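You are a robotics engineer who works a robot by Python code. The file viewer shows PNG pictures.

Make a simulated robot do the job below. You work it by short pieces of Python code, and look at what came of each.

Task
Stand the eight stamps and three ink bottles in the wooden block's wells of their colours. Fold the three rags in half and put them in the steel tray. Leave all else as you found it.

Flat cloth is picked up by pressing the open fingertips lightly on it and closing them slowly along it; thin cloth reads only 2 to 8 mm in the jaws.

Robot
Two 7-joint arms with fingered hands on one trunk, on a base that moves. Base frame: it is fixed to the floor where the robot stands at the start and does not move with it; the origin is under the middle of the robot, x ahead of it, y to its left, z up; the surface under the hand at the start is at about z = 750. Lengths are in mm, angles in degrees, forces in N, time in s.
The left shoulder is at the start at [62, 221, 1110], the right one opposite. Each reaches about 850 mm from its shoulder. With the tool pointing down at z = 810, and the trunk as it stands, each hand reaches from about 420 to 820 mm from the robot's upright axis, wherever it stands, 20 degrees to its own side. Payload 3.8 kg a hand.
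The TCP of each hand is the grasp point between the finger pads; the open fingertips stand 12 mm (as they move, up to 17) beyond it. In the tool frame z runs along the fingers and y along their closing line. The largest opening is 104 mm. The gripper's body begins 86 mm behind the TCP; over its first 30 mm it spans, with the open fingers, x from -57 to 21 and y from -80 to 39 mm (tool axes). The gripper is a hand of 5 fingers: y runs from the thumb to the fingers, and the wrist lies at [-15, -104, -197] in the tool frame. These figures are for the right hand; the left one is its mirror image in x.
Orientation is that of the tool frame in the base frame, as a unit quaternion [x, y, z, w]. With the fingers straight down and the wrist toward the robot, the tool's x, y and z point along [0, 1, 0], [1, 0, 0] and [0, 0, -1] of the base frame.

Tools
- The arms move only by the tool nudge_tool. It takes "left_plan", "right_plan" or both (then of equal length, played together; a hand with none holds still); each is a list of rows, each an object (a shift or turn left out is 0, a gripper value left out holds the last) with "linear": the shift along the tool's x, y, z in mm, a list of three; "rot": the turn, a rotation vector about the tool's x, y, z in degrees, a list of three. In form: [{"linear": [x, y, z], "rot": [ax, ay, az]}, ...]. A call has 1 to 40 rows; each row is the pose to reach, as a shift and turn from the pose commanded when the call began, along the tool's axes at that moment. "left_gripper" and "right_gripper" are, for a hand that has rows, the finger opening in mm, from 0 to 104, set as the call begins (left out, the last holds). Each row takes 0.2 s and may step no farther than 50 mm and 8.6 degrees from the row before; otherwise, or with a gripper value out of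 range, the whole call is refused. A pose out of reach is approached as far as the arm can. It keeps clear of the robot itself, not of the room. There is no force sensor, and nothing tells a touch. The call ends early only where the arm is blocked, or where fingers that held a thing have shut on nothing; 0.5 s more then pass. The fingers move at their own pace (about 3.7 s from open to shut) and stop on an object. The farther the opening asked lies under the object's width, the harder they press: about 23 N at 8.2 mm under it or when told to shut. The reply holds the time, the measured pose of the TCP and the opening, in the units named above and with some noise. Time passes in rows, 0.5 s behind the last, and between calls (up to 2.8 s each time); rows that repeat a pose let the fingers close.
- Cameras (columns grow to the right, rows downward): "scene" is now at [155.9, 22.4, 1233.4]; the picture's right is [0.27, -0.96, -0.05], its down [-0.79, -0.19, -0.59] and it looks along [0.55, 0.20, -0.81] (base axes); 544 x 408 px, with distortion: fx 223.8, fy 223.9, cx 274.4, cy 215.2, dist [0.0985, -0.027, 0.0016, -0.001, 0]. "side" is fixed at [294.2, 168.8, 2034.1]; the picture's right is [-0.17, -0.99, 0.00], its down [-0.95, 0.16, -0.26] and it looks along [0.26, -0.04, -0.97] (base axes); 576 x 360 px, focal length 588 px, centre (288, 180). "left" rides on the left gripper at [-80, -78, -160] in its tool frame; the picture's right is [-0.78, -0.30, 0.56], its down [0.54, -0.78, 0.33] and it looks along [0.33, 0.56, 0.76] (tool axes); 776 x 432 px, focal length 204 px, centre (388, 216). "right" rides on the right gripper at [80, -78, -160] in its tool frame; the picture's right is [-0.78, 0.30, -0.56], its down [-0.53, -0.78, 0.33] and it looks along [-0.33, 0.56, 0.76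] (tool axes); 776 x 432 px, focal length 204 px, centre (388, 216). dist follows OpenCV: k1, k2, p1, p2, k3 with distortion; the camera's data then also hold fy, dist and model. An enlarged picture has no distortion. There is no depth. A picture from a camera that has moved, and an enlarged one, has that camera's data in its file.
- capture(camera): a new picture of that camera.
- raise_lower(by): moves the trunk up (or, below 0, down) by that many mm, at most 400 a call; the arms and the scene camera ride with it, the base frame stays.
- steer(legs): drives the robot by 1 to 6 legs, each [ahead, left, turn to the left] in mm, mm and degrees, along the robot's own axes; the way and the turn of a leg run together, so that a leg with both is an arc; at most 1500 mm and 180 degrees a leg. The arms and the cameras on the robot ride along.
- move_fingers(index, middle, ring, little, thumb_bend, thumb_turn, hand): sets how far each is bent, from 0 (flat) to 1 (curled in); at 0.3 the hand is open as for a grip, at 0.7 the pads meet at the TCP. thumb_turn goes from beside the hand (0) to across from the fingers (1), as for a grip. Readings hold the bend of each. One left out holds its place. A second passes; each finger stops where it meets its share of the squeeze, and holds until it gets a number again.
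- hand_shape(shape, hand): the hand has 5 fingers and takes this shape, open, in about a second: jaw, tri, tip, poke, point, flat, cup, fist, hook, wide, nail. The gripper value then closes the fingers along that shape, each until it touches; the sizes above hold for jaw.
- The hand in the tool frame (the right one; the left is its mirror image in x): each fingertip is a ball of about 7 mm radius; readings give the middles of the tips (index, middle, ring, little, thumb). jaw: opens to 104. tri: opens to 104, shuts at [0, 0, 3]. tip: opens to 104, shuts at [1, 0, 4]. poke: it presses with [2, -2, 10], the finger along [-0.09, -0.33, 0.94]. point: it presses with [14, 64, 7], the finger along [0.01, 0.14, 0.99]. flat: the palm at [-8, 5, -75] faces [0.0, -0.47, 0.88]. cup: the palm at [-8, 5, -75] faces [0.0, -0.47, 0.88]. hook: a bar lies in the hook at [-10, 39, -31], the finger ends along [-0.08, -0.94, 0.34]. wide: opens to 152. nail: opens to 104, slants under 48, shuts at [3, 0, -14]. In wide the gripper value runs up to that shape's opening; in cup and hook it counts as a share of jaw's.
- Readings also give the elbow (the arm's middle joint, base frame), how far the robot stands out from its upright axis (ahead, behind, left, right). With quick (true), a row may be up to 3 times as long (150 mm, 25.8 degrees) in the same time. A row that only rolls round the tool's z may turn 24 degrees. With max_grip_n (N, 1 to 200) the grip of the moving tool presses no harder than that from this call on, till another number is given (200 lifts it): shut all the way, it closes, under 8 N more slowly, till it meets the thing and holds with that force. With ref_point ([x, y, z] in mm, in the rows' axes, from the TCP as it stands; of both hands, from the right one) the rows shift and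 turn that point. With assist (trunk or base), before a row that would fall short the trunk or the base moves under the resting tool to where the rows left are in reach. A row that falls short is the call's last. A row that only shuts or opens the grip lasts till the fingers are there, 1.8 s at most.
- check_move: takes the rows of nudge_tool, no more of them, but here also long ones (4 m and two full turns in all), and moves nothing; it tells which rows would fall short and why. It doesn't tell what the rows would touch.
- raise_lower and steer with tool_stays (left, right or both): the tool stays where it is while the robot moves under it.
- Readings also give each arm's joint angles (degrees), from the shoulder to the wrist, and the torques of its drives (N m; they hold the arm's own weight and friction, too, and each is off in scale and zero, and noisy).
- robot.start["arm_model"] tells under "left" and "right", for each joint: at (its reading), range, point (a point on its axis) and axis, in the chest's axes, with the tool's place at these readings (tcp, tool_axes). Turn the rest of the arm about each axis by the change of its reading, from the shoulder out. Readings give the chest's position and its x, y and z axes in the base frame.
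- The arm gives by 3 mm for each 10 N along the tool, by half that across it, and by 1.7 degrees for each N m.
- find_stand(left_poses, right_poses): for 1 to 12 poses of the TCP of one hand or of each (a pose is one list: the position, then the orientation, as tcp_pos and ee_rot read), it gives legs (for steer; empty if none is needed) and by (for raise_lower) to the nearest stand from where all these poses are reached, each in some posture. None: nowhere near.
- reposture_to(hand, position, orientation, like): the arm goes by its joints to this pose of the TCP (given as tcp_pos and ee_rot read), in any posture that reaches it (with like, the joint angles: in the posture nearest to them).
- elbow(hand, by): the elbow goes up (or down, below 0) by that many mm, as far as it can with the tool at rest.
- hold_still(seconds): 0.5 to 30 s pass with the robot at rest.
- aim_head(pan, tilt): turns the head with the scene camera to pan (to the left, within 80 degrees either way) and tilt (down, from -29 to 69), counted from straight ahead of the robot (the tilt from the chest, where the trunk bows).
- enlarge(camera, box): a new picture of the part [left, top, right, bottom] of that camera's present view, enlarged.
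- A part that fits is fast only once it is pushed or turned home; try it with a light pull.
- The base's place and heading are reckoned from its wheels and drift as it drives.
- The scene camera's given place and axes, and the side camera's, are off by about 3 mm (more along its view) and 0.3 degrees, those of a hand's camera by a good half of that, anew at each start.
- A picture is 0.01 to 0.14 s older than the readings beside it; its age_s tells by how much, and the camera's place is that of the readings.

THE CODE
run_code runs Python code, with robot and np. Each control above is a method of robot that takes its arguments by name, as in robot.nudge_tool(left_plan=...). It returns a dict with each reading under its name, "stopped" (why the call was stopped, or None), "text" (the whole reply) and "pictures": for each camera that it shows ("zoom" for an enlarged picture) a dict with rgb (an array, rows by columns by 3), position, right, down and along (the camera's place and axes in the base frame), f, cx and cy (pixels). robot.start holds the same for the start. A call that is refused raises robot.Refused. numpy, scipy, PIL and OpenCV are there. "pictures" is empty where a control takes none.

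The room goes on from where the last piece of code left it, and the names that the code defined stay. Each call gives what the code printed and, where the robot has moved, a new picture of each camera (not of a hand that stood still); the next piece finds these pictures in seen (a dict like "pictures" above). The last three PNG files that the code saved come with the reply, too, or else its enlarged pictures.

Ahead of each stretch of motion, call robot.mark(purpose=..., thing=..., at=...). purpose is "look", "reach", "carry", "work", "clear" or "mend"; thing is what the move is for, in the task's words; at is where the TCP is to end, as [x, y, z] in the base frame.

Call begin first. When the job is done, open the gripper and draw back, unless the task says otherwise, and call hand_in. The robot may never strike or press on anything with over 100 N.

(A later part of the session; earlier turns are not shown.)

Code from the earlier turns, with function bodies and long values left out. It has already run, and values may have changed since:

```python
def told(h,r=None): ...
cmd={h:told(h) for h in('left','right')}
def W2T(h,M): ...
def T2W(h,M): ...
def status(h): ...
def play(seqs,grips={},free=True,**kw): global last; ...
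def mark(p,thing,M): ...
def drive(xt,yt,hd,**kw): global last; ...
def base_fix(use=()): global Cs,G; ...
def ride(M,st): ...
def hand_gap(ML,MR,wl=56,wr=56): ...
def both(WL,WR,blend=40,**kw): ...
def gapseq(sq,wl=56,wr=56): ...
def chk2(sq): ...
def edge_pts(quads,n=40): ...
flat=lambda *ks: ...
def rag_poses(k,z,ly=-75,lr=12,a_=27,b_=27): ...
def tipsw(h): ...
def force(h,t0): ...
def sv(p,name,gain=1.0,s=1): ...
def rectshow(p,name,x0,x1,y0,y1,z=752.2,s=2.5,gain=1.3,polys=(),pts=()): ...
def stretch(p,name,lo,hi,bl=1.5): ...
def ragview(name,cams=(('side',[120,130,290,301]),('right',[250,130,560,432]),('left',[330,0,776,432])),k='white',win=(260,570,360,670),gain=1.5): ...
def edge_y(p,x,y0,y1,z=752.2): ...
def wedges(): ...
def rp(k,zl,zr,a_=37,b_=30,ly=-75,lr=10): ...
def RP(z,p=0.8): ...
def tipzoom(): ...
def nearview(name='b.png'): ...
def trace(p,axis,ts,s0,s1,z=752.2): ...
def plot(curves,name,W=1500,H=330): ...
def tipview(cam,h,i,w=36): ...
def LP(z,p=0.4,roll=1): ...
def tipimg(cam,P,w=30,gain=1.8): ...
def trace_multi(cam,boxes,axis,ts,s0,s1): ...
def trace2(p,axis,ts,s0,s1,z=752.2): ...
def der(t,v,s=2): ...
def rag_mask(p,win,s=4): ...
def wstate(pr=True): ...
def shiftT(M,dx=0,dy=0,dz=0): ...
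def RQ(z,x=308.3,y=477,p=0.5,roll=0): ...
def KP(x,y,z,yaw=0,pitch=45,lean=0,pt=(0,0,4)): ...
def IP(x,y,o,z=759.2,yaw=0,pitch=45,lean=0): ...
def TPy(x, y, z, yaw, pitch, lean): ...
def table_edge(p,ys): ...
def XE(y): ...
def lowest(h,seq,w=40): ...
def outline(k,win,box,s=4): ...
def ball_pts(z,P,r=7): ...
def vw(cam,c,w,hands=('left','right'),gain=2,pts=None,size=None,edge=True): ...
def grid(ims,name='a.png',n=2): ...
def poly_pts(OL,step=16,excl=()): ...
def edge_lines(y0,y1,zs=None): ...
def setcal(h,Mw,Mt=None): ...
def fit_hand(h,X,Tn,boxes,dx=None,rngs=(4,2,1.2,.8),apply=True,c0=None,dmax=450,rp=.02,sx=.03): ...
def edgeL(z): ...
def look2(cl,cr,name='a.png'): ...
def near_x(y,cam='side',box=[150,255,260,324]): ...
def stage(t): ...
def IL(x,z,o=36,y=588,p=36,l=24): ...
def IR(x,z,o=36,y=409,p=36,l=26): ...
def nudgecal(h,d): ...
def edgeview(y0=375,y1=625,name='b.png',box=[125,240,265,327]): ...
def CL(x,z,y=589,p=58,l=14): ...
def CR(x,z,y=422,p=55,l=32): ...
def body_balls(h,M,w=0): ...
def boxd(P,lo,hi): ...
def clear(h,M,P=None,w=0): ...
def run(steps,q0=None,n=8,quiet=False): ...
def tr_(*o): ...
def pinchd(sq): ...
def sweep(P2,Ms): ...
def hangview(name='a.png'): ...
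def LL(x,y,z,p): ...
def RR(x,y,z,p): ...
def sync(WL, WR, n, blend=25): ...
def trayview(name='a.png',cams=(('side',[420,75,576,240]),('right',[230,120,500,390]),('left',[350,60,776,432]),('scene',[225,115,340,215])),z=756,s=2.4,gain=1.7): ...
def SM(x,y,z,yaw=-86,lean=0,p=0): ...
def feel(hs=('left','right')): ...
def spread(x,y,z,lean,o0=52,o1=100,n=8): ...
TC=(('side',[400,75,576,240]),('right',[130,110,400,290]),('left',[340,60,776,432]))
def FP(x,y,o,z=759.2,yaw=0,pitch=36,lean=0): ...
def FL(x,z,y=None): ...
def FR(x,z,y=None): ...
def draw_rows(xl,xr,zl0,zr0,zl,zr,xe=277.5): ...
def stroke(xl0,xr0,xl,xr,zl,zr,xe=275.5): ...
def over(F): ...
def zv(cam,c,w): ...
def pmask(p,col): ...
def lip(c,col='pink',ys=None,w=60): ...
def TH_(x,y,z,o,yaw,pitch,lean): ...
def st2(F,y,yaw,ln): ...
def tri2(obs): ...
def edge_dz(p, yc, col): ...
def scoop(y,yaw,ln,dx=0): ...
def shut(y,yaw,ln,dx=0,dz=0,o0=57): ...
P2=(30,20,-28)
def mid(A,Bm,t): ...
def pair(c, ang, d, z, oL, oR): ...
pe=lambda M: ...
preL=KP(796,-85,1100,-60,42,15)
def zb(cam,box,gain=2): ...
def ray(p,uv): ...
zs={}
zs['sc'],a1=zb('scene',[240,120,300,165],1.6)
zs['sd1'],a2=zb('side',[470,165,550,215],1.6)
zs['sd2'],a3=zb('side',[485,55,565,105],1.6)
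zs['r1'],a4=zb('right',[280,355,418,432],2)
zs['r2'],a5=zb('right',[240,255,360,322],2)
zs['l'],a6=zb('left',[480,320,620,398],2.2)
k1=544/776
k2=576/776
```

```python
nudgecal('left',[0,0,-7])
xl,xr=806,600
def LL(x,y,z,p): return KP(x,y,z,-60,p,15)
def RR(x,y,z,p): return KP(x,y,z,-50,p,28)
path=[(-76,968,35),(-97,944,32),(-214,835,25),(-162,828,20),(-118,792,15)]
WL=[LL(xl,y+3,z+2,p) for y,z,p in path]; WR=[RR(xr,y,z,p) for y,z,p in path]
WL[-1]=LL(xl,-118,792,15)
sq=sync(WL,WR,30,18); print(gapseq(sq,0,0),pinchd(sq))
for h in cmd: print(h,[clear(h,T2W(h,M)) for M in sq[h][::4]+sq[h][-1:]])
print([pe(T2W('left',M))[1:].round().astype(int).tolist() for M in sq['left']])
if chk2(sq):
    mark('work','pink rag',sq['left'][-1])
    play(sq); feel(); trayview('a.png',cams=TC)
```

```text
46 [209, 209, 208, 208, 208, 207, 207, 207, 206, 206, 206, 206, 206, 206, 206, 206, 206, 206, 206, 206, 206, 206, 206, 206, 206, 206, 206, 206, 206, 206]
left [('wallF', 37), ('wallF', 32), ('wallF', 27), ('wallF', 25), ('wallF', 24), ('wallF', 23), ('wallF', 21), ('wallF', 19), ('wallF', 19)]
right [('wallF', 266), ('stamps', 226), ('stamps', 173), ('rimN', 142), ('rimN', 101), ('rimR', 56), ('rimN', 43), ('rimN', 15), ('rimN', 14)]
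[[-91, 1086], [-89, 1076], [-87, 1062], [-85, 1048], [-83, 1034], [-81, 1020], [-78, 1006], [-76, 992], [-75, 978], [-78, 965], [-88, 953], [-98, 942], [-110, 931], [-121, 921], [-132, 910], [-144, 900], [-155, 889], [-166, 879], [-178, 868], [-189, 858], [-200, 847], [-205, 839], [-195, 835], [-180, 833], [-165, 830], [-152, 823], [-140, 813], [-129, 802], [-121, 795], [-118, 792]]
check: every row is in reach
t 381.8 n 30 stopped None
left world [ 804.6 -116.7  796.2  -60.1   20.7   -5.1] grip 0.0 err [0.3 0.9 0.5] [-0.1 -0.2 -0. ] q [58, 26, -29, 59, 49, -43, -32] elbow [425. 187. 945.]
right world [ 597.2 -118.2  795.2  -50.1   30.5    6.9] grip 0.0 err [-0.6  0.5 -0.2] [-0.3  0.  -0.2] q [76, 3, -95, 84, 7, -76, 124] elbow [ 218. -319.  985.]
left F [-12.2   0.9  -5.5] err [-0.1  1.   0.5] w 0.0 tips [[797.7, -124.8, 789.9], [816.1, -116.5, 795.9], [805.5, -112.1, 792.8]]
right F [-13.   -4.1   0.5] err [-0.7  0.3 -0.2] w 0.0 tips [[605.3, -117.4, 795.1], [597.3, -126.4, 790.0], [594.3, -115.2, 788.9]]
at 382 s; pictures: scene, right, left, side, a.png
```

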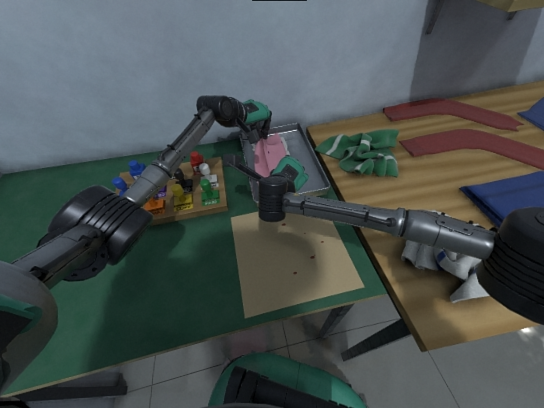

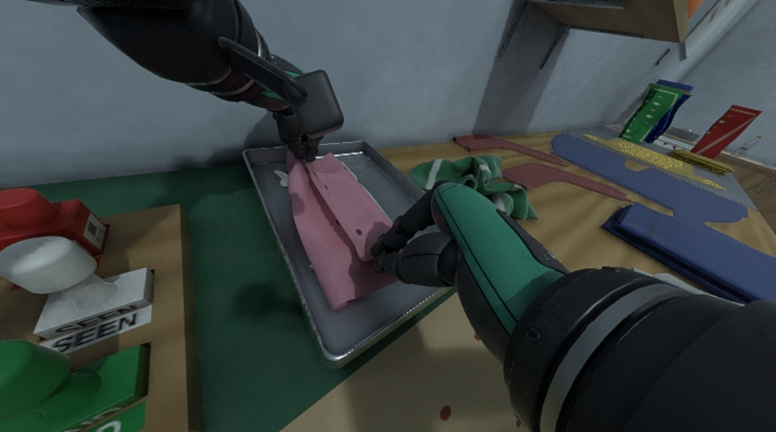

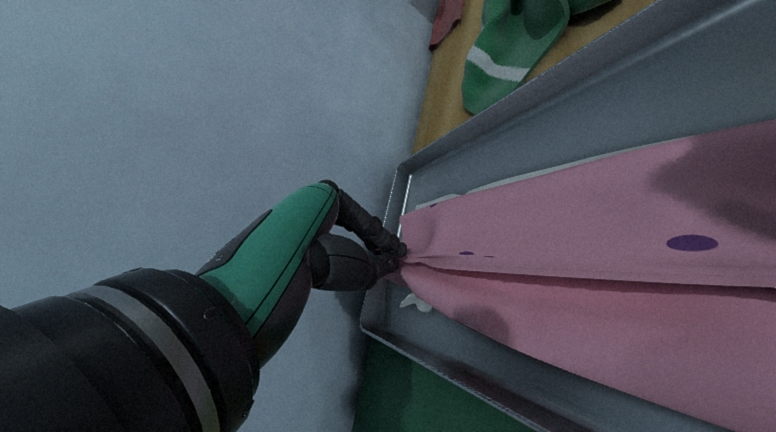

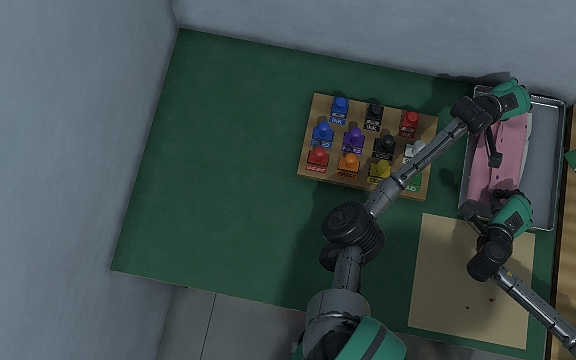

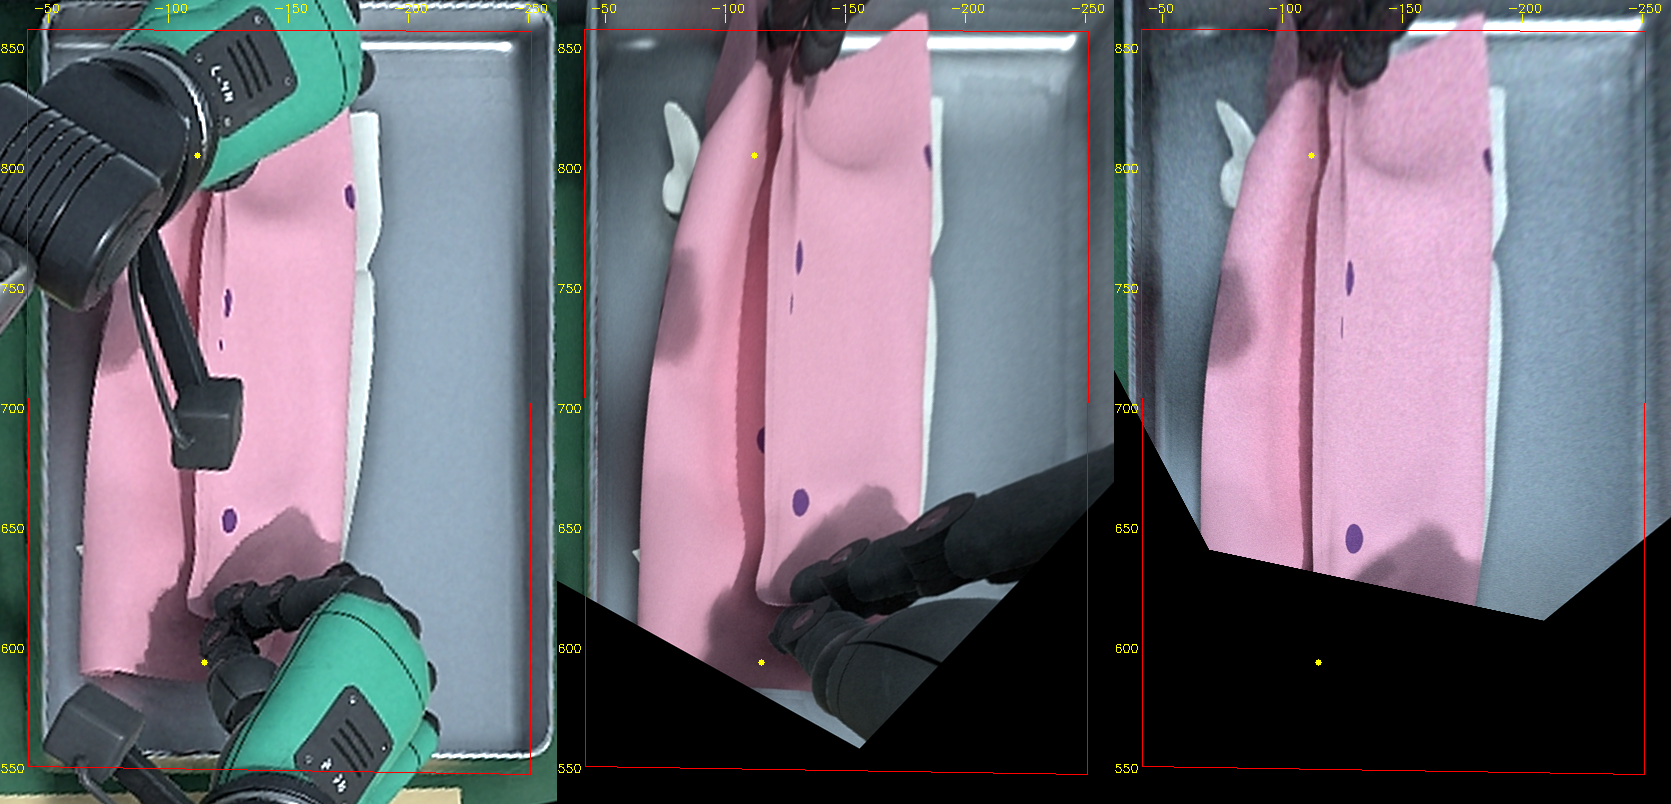

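```python
z1,a1=zb('right',[300,250,420,317],2.2); z2,a2=zb('right',[255,130,375,197],2.2); z3,a3=zb('left',[365,230,495,302],2.6); z4,a4=zb('side',[455,175,525,219],1.6); z5,a5=zb('scene',[235,120,305,165],1.8); z6,a6=zb('left',[560,330,740,430],2.6)
grid([a1,a2,a3,a4,a5,a6],'a.png')
```

```text
at 386 s; pictures: a.png
```

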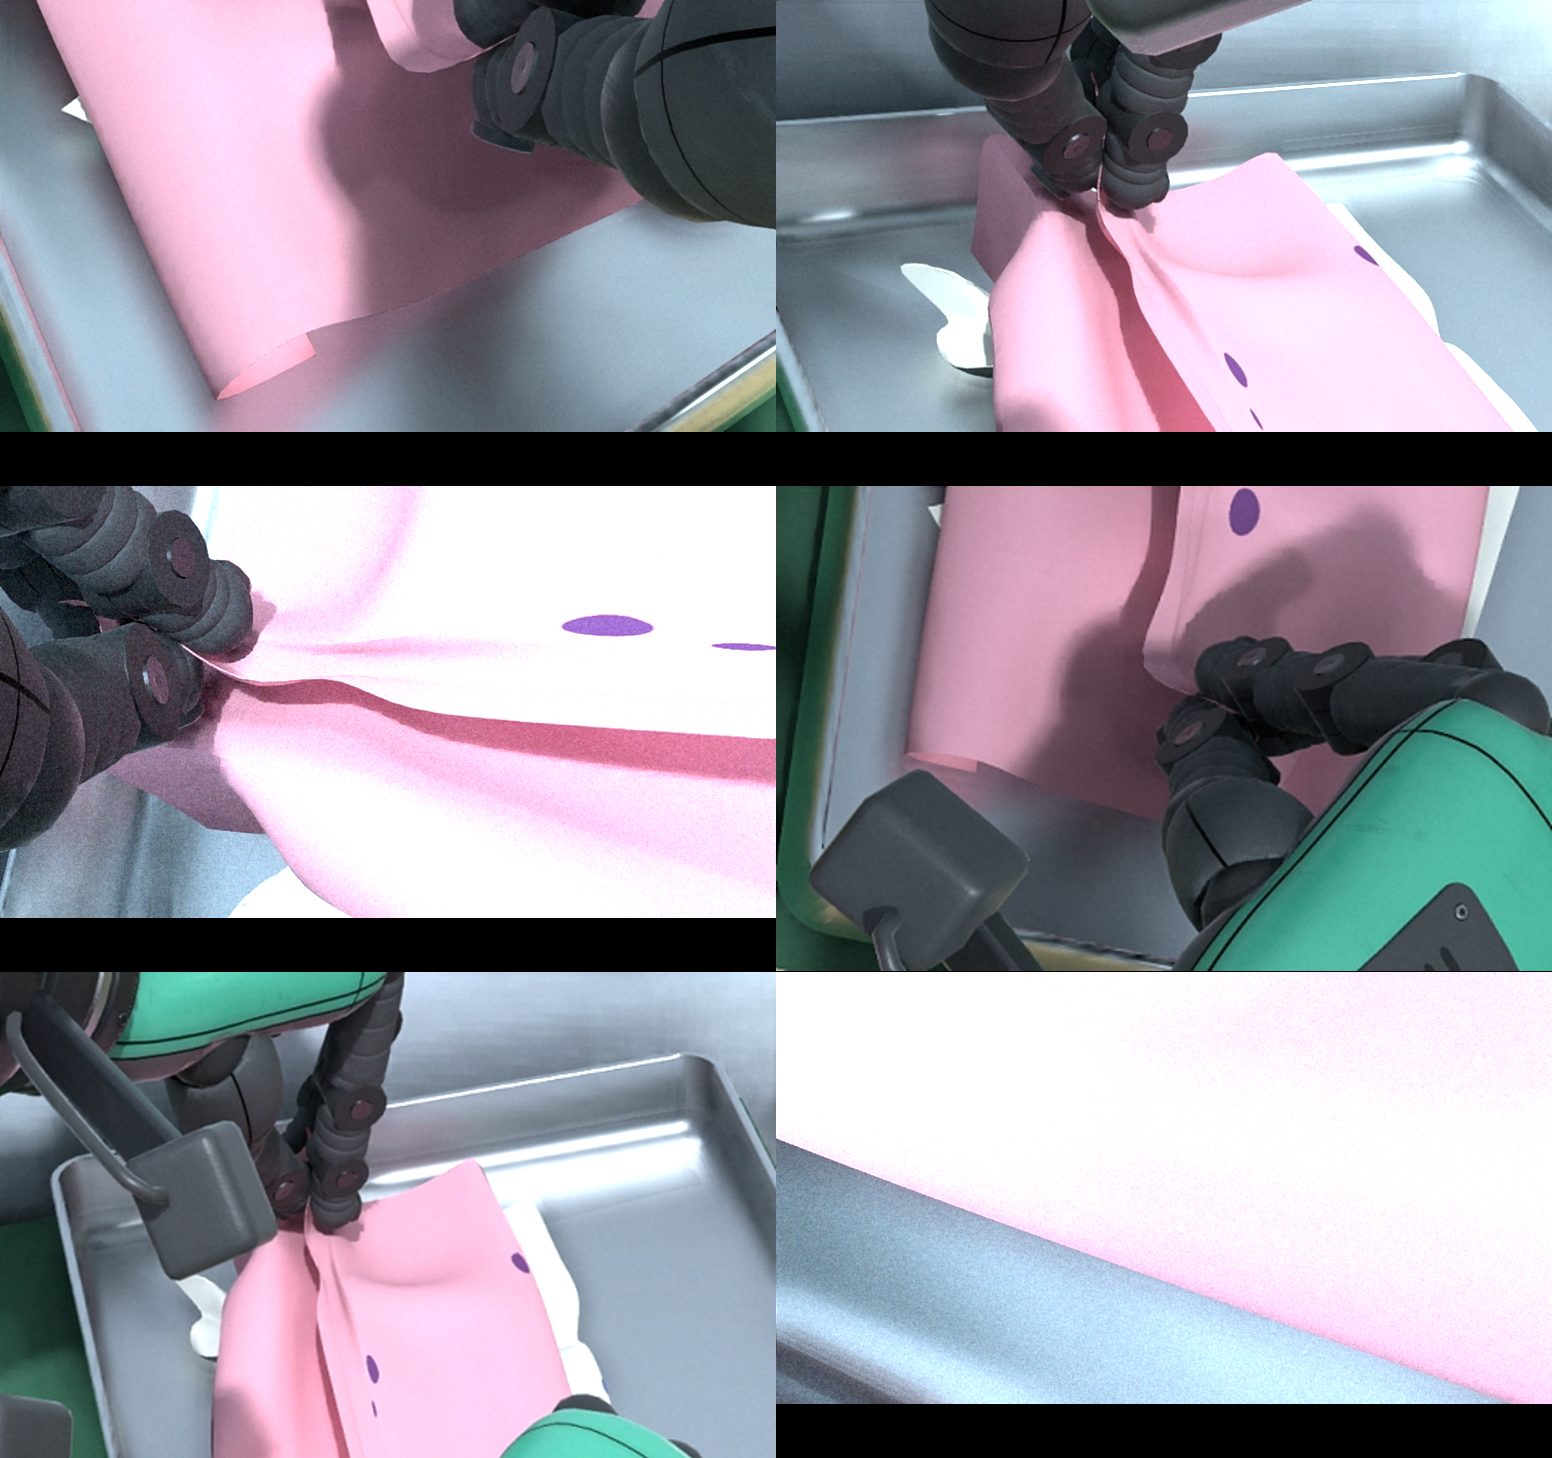

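```python
path=[(-130,850,21),(-126,920,29),(-121,958,34)]
WL=[LL(xl,y,z+3,p) for y,z,p in path]; WR=[RR(xr,y,z-2,p) for y,z,p in path]
sq=sync(WL,WR,12,18); print(gapseq(sq,0,0),pinchd(sq))
if chk2(sq):
    mark('mend','pink rag',sq['left'][-1])
    play(sq); feel()
    z1,a1=zb('right',[240,290,440,402],2.2); z2,a2=zb('side',[455,85,575,160],1.6); z3,a3=zb('side',[450,150,570,225],1.6); z4,a4=zb('scene',[225,125,345,200],1.8)
    grid([a1,a2,a3,a4],'a.png')
```

```text
51 [206, 206, 206, 206, 206, 206, 206, 206, 206, 206, 206, 206]
check: every row is in reach
t 393.0 n 12 stopped None
left world [ 803.4 -119.9  965.3  -59.9   29.6  -19.8] grip 0.0 err [-0.6 -0.   1.1] [-0.   0.   0.1] q [57, 32, -20, 78, 53, -43, -25] elbow [427. 220. 954.]
right world [ 597.  -120.1  959.4  -50.    42.7   -4.4] grip 0.0 err [-0.1  0.6  0.5] [-0.1 -0.1  0.1] q [90, 3, -92, 96, 3, -92, 116] elbow [ 237. -330. 1052.]
left F [-15.    1.5  -7.6] err [-0.6 -0.3  1.1] w 0.0 tips [[797.5, -129.6, 960.5], [813.3, -118.5, 967.3], [805.0, -116.4, 961.0]]
right F [-13.5  -2.3  -3.2] err [-0.3  0.6  0.5] w 0.0 tips [[603.7, -118.5, 959.8], [598.0, -129.3, 956.5], [595.5, -118.8, 952.1]]
at 393 s; pictures: scene, right, left, side, a.png
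```

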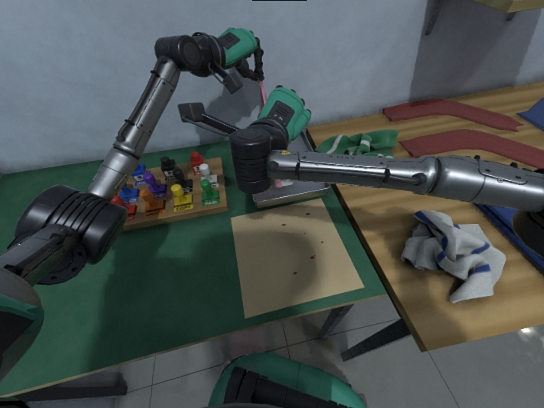

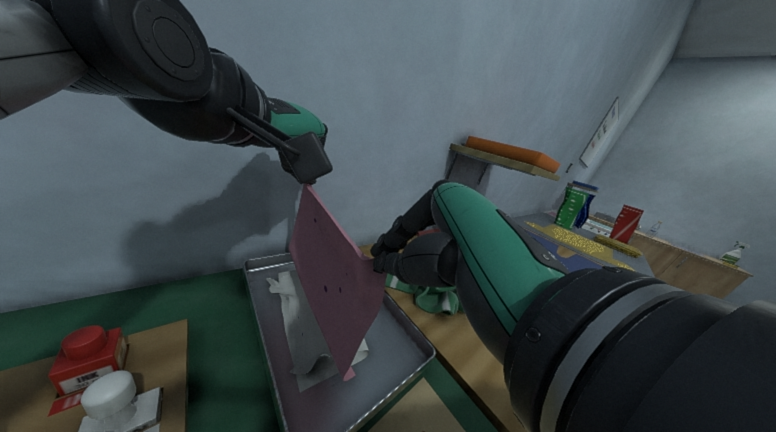

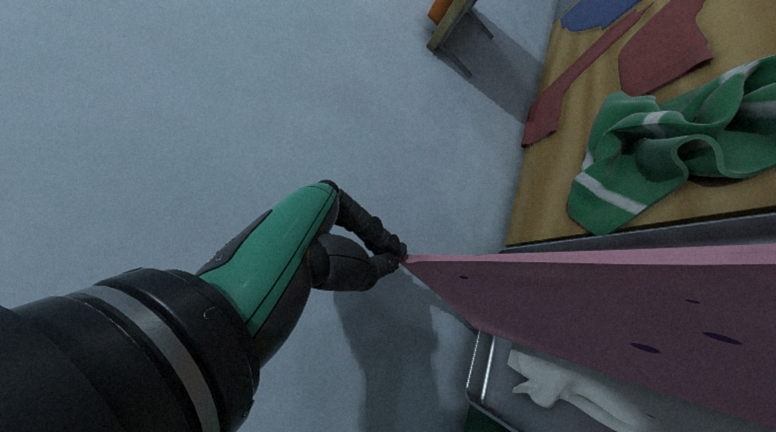

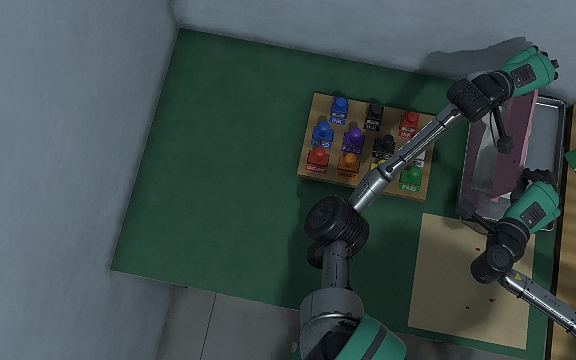

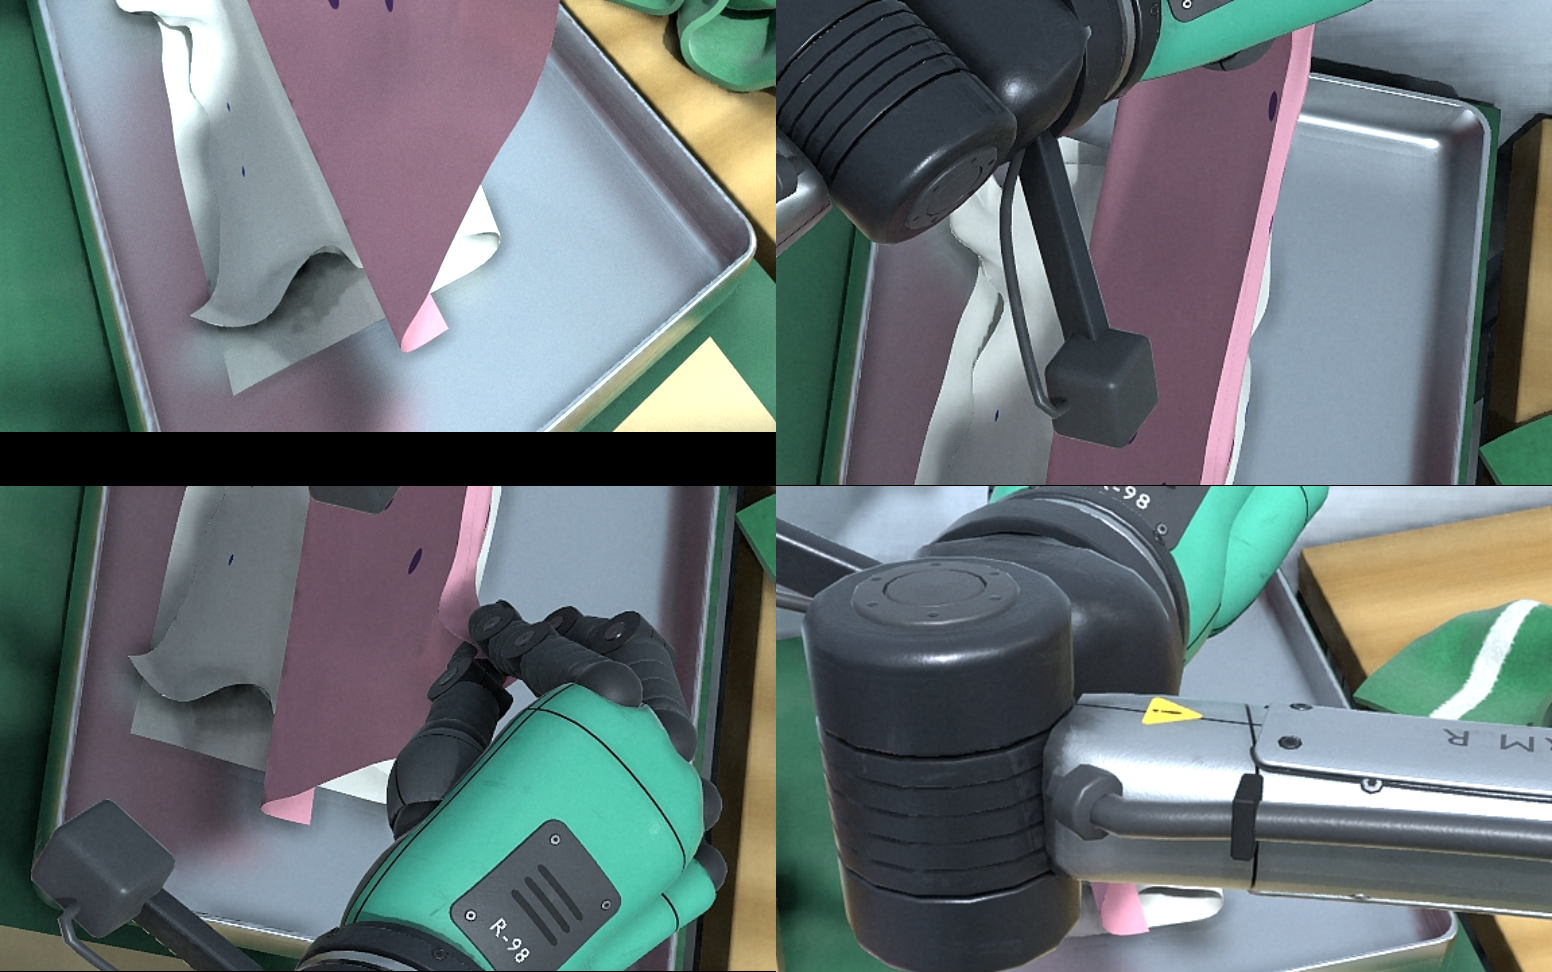

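```python
print('bend',tri2([(z1,(403,350)),(z3,(263*k2,(805-486)*k2))]))
print('corner',tri2([(z1,(447,329)),(z3,(310*k2,(824-486)*k2))]))
print('white bottom corner',tri2([(z1,(233,395)),(z3,(131*k2,(733-486)*k2))]))
print('white top corner',tri2([(z1,(191,316)),(z3,(128*k2,(656-486)*k2))]))
print('white spot',tri2([(z1,(243,171)),(z3,(231*k2,(559-486)*k2))]))
print('white bump',tri2([(z1,(325,250)),(z3,(250*k2,(684-486)*k2))]))
z5,a5=zb('left',[440,290,660,412],2.6); z6,a6=zb('right',[250,220,350,300],2.2); z7,a7=zb('right',[260,160,420,280],2.2); z8,a8=zb('left',[380,220,560,320],2.6)
grid([a5,a6,a7,a8],'a.png')
```

```text
bend (array([ 591.2, -110.8,  776.8]), [[-5.3, -4.7], [1.3, 4.4]])
corner (array([ 589. , -127.2,  775.1]), [[-2.9, -3.5], [0.4, 2.9]])
white bottom corner (array([624.7, -75.9, 727.4]), [[-0.6, 0.5], [0.4, -0.1]])
white top corner (array([647. , -67.2, 744.5]), [[-1.4, 1.2], [1.1, -0.1]])
white spot (array([689.6, -98.5, 745.1]), [[-2.0, 0.8], [1.6, 0.4]])
white bump (array([ 640.8, -108.8,  755.8]), [[-6.5, 0.6], [4.2, 2.8]])
at 393 s; pictures: a.png
```

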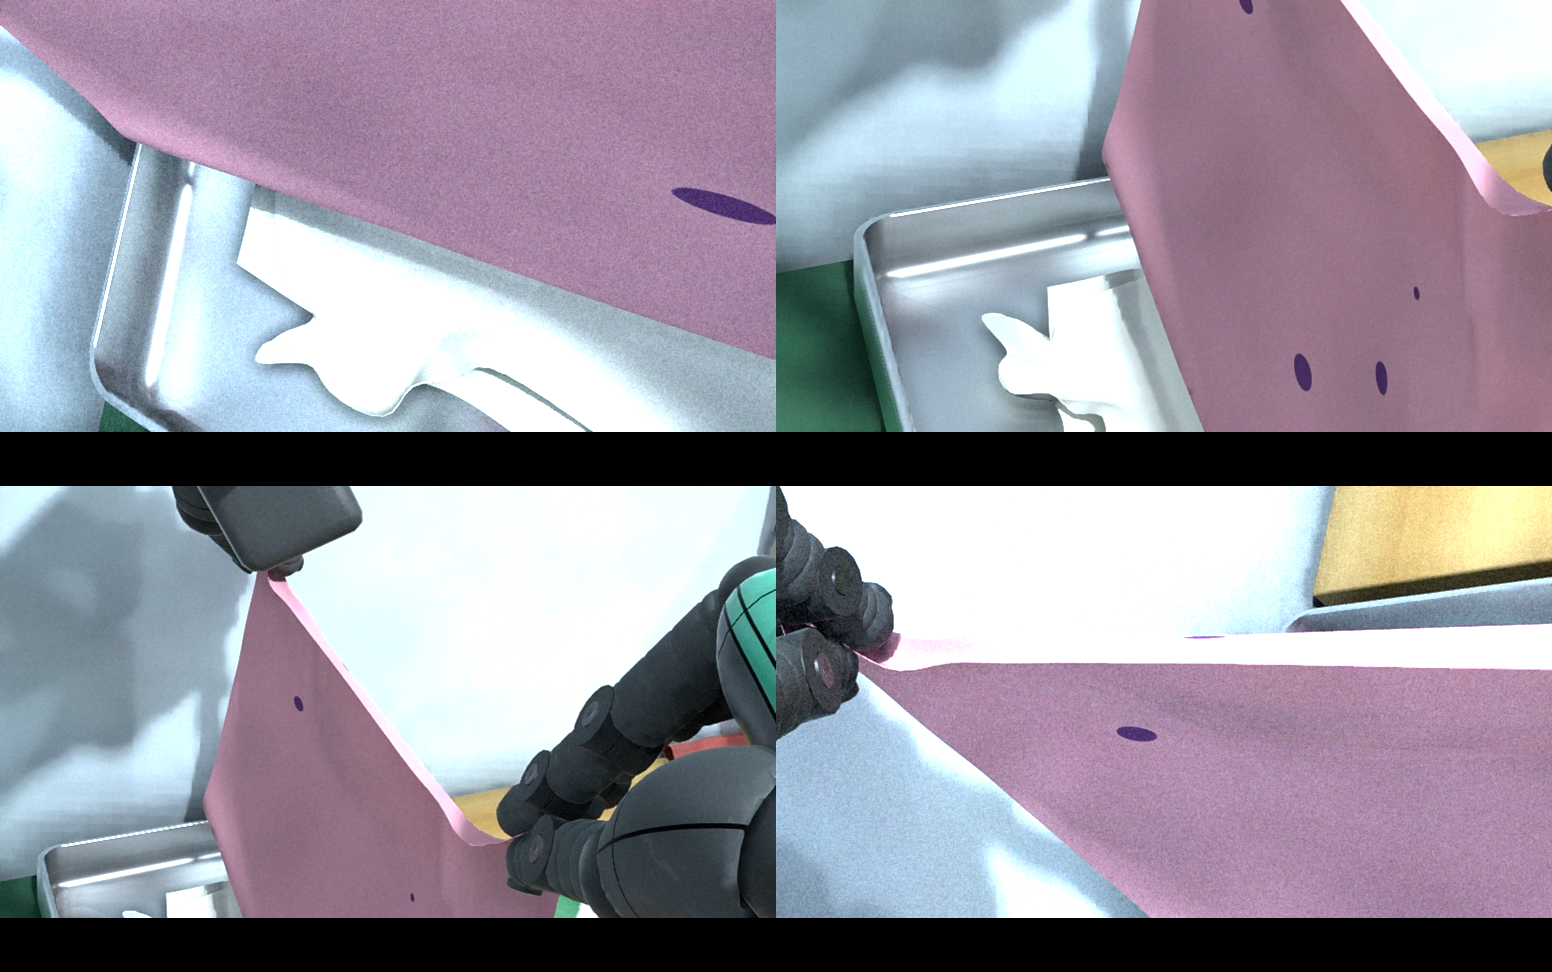

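```python
path=[(-114,998,37),(-62,1002,38),(-54,994,38)]
WL=[LL(xl,y+3,z+4,p) for y,z,p in path]; WR=[RR(xr,y,z-2,p) for y,z,p in path]
sq=sync(WL,WR,9,18); print(gapseq(sq,0,0),pinchd(sq))
if chk2(sq):
    mark('mend','pink rag',sq['left'][-1])
    play(sq); feel()
    z1,a1=zb('right',[240,300,440,412],2.2); z2,a2=zb('side',[435,65,555,140],1.6); z3,a3=zb('side',[440,150,560,225],1.6); z4,a4=zb('left',[440,290,660,412],2.6)
    grid([a1,a2,a3,a4],'a.png')
```

```text
51 [206, 206, 206, 206, 206, 206, 206, 206, 206]
check: every row is in reach
t 396.0 n 9 stopped None
left world [ 803.2  -49.3 1002.   -60.2   31.5  -22.6] grip 0.0 err [-0.6  0.4  1. ] [ 0.1 -0.2 -0. ] q [52, 41, -13, 85, 64, -44, -30] elbow [417. 269. 956.]
right world [596.1 -52.8 995.3 -50.1  45.3  -6.6] grip 0.0 err [-0.7  1.1  0.5] [-0.1 -0.2  0. ] q [92, -9, -92, 90, 2, -98, 114] elbow [ 259. -273. 1065.]
left F [-6.  -8.3 -8.7] err [-0.7  0.2  1. ] w 0.0 tips [[798.2, -57.8, 997.2], [813.0, -47.8, 1004.2], [804.9, -46.1, 997.5]]
right F [-11.8  -3.7  -2.9] err [-1.1  0.8  0.5] w 0.0 tips [[602.8, -51.1, 996.0], [597.2, -62.1, 992.9], [594.9, -51.9, 987.9]]
at 396 s; pictures: scene, right, left, side, a.png
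```

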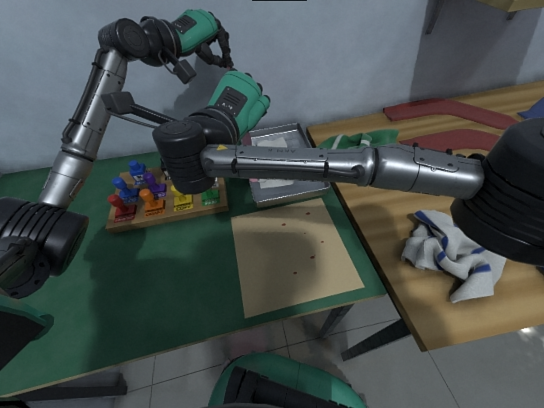

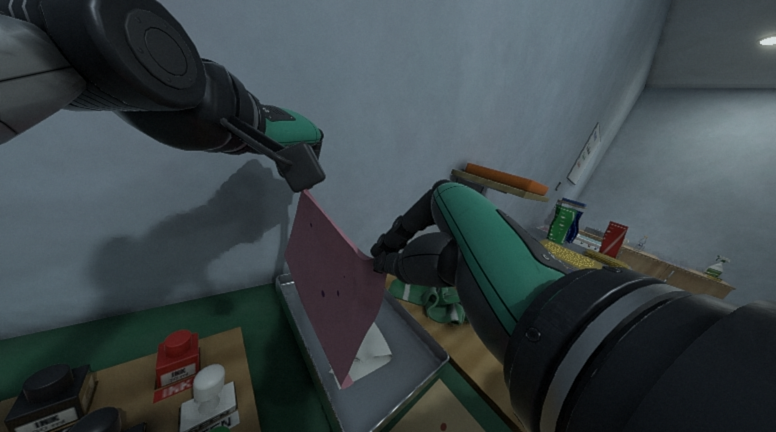

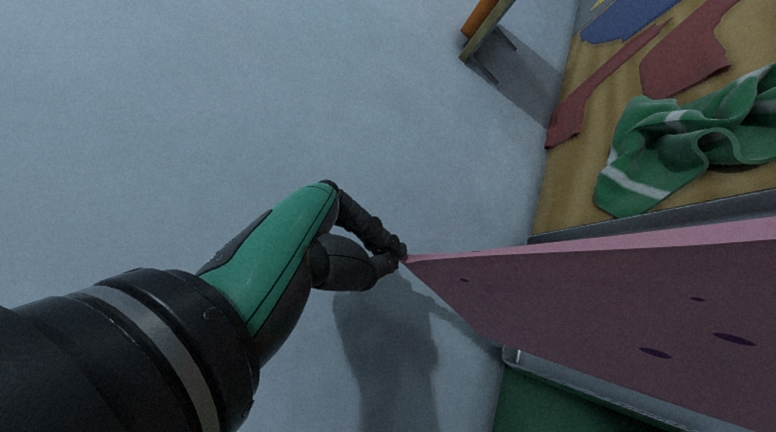

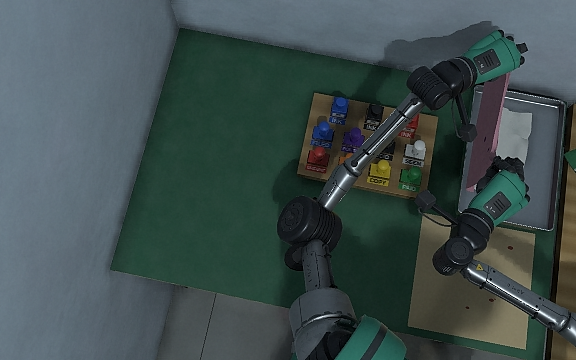

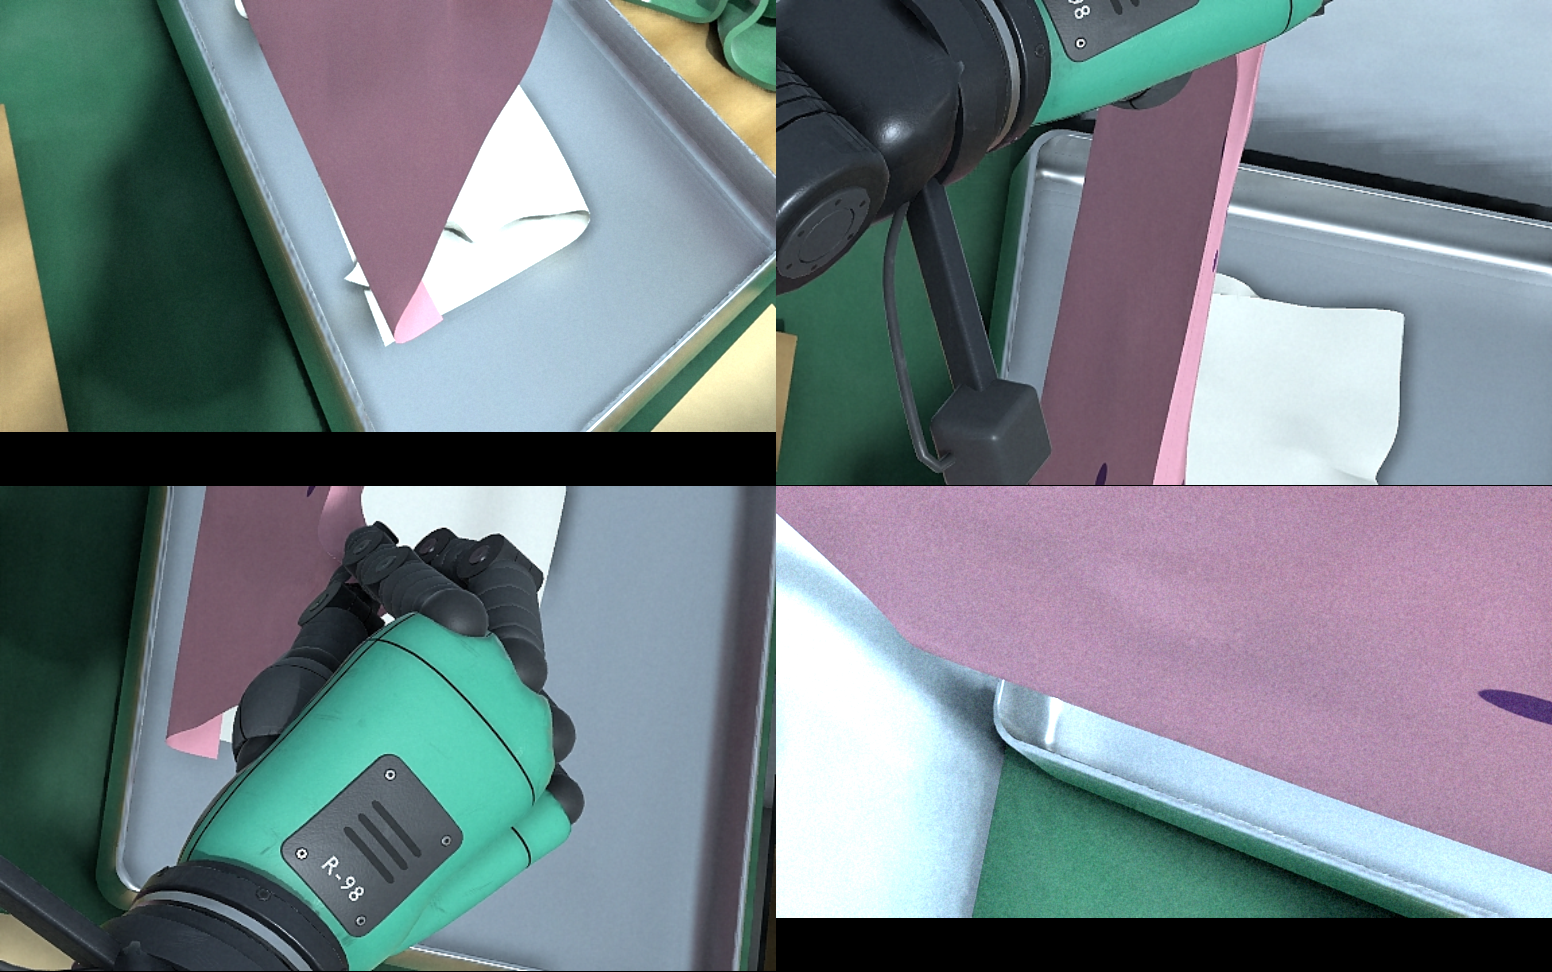

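```python
def onz(p,uv,z):
    o,d=ray(p,uv); return (o+d*(z-o[2])/d[2]).round(1)
for z in (800,812,824): print(z,onz(z3,(168*k2,(742-486)*k2),z),onz(z3,(217*k2,(758-486)*k2),z),'| right cam',onz(z1,(396,342),z),onz(z1,(442,319),z),'| far',onz(z2,((1098-776)*k2,110*k2),z))
path=[(-120,990,36),(-190,976,33),(-196,958,32),(-172,932,29),(-60,838,20),(-112,830,14),(-160,800,8)]
WL=[LL(xl,y+2,z+4,p) for y,z,p in path]; WR=[RR(xr,y,z-1,p) for y,z,p in path]
sq=sync(WL,WR,33,18); print(gapseq(sq,0,0),pinchd(sq))
for h in cmd: print(h,[clear(h,T2W(h,M)) for M in sq[h][::3]+sq[h][-1:]])
print([pe(T2W('left',M))[1:].round().astype(int).tolist() for M in sq['left']])
q=run([(str(p),(24,15,-27.7,0),a,b) for p,a,b in zip(path,WL,WR)][1::1])
```

```text
800 [596.7 -48.1 800. ] [594.6 -64.9 800. ] | right cam [595.4 -53.5 800. ] [593.4 -69.8 800. ] | far [857.1 -57.6 800. ]
812 [593.  -45.1 812. ] [590.9 -61.7 812. ] | right cam [590.6 -48.1 812. ] [588.7 -63.7 812. ] | far [850.8 -54.5 812. ]
824 [589.2 -42.  824. ] [587.1 -58.5 824. ] | right cam [585.9 -42.7 824. ] [584.1 -57.6 824. ] | far [844.5 -51.3 824. ]
52 [206, 206, 206, 206, 206, 206, 206, 206, 206, 206, 206, 206, 206, 206, 206, 206, 206, 206, 206, 206, 206, 206, 206, 206, 206, 206, 206, 206, 206, 206, 206, 206, 206]
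left [('wallF', 27), ('wallF', 26), ('wallF', 26), ('wallF', 25), ('wallF', 25), ('wallF', 23), ('wallF', 22), ('wallF', 22), ('wallF', 20), ('wallF', 18), ('wallF', 16), ('wallF', 15)]
right [('stamps', 173), ('stamps', 194), ('rimN', 198), ('rimN', 189), ('rimN', 158), ('rimN', 128), ('rimN', 101), ('rimN', 73), ('rimL', 49), ('rimN', 42), ('rimN', 22), ('rimN', 17)]
[[-55, 998], [-65, 997], [-80, 996], [-94, 995], [-109, 994], [-123, 993], [-137, 990], [-151, 987], [-165, 984], [-179, 981], [-189, 973], [-190, 962], [-183, 950], [-173, 940], [-163, 930], [-151, 920], [-140, 911], [-129, 902], [-118, 892], [-107, 883], [-96, 874], [-85, 864], [-74, 855], [-65, 847], [-68, 841], [-81, 839], [-95, 836], [-109, 833], [-121, 827], [-134, 819], [-146, 812], [-155, 806], [-158, 804]]
(-190, 976, 33) (24, 15, -27.7, 0) gap 54
    l q [64, 23, -25, 72, 43, -44, -18] err 0 mg 46 elb [443, 162, 970] wr [676, -37, 1089] body [302, 325] d 537 ('wallF', 25)
    r q [91, 16, -89, 103, 6, -87, 113] err 0 mg 18 elb [209, -388, 1064] wr [401, -121, 1061] body [352, -271] d 434 ('rimR', 187)
(-196, 958, 32) (24, 15, -27.7, 0) gap 53
    l q [64, 22, -26, 70, 42, -43, -18] err 0 mg 45 elb [441, 157, 967] wr [677, -45, 1075] body [303, 320] d 542 ('wallF', 25)
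    r q [90, 17, -90, 102, 5, -85, 114] err 0 mg 28 elb [205, -392, 1056] wr [402, -128, 1046] body [349, -276] d 436 ('rimR', 168)
(-172, 932, 29) (24, 15, -27.7, 0) gap 53
    l q [61, 25, -26, 71, 44, -44, -20] err 0 mg 46 elb [437, 173, 960] wr [680, -26, 1059] body [292, 333] d 539 ('wallF', 24)
    r q [88, 13, -91, 100, 6, -86, 116] err 0 mg 29 elb [214, -375, 1044] wr [406, -108, 1030] body [350, -257] d 446 ('rimN', 144)
(-60, 838, 20) (24, 15, -27.7, 0) gap 53
    l q [50, 36, -23, 74, 55, -45, -30] err 0 mg 50 elb [417, 243, 941] wr [690, 67, 993] body [242, 384] d 531 ('wallF', 21)
    r q [78, -5, -94, 83, 5, -86, 122] err 0 mg 18 elb [241, -285, 998] wr [417, -9, 962] body [332, -165] d 504 ('rimL', 48)
(-112, 830, 14) (24, 15, -27.7, 0) gap 54
    l q [59, 28, -29, 65, 47, -49, -26] err 0 mg 51 elb [434, 191, 955] wr [699, 0, 1001] body [281, 346] d 555 ('wallF', 18)
    r q [78, 4, -91, 88, 10, -80, 120] err 0 mg 19 elb [224, -330, 998] wr [426, -72, 969] body [337, -213] d 488 ('rimN', 43)
(-160, 800, 8) (24, 15, -27.7, 0) gap 56
    l q [67, 18, -34, 48, 42, -49, -26] err 0 mg 41 elb [441, 130, 976] wr [708, -63, 986] body [316, 296] d 590 ('wallF', 15)
    r q [77, 11, -89, 88, 15, -72, 118] err 0 mg 28 elb [203, -361, 992] wr [436, -132, 953] body [333, -250] d 489 ('rimN', 17)
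at 396 s; pictures: none, as the robot has not moved
```

```python
xl,xr=802,596
WL=[LL(xl,y+4,z+4,p) for y,z,p in path]; WR=[RR(xr,y-2,z-1,p) for y,z,p in path]; WL[-1]=LL(xl,-160,801,8)
sq=sync(WL,WR,33,18)
if chk2(sq):
    mark('work','pink rag',sq['left'][-1])
    play(sq); feel(); trayview('a.png',cams=TC)
    z1,a1=zb('right',[270,210,450,311],2.2); z2,a2=zb('right',[255,130,415,220],2.2); z3,a3=zb('left',[365,190,565,302],2.2); z4,a4=zb('side',[465,160,565,222],1.6)
    grid([a1,a2,a3,a4],'b.png')
```

```text
check: every row is in reach
t 403.9 n 33 stopped None
left world [ 800.2 -160.4  805.6  -60.1   17.1    0.6] grip 0.0 err [-0.7 -0.1  0.8] [-0.1 -0.1 -0.1] q [68, 18, -34, 48, 43, -49, -28] elbow [438. 135. 975.]
right world [ 592.9 -162.4  802.5  -50.3   26.2   11.9] grip 0.0 err [-1.1  0.9 -0. ] [-0.1 -0.2 -0.2] q [74, 11, -86, 88, 13, -73, 115] elbow [ 194. -355.  975.]
left F [-6.  -0.5 -9.5] err [-0.6 -0.3  0.8] w 0.0 tips [[793.8, -166.2, 799.1], [810.6, -160.0, 806.0], [801.0, -155.4, 802.7]]
right F [-12.9  -2.6  -1.1] err [-1.3  0.4 -0. ] w 0.0 tips [[600.3, -161.3, 802.0], [592.5, -170.0, 796.5], [589.5, -158.8, 796.8]]
at 404 s; pictures: scene, right, left, side, a.png, b.png
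```

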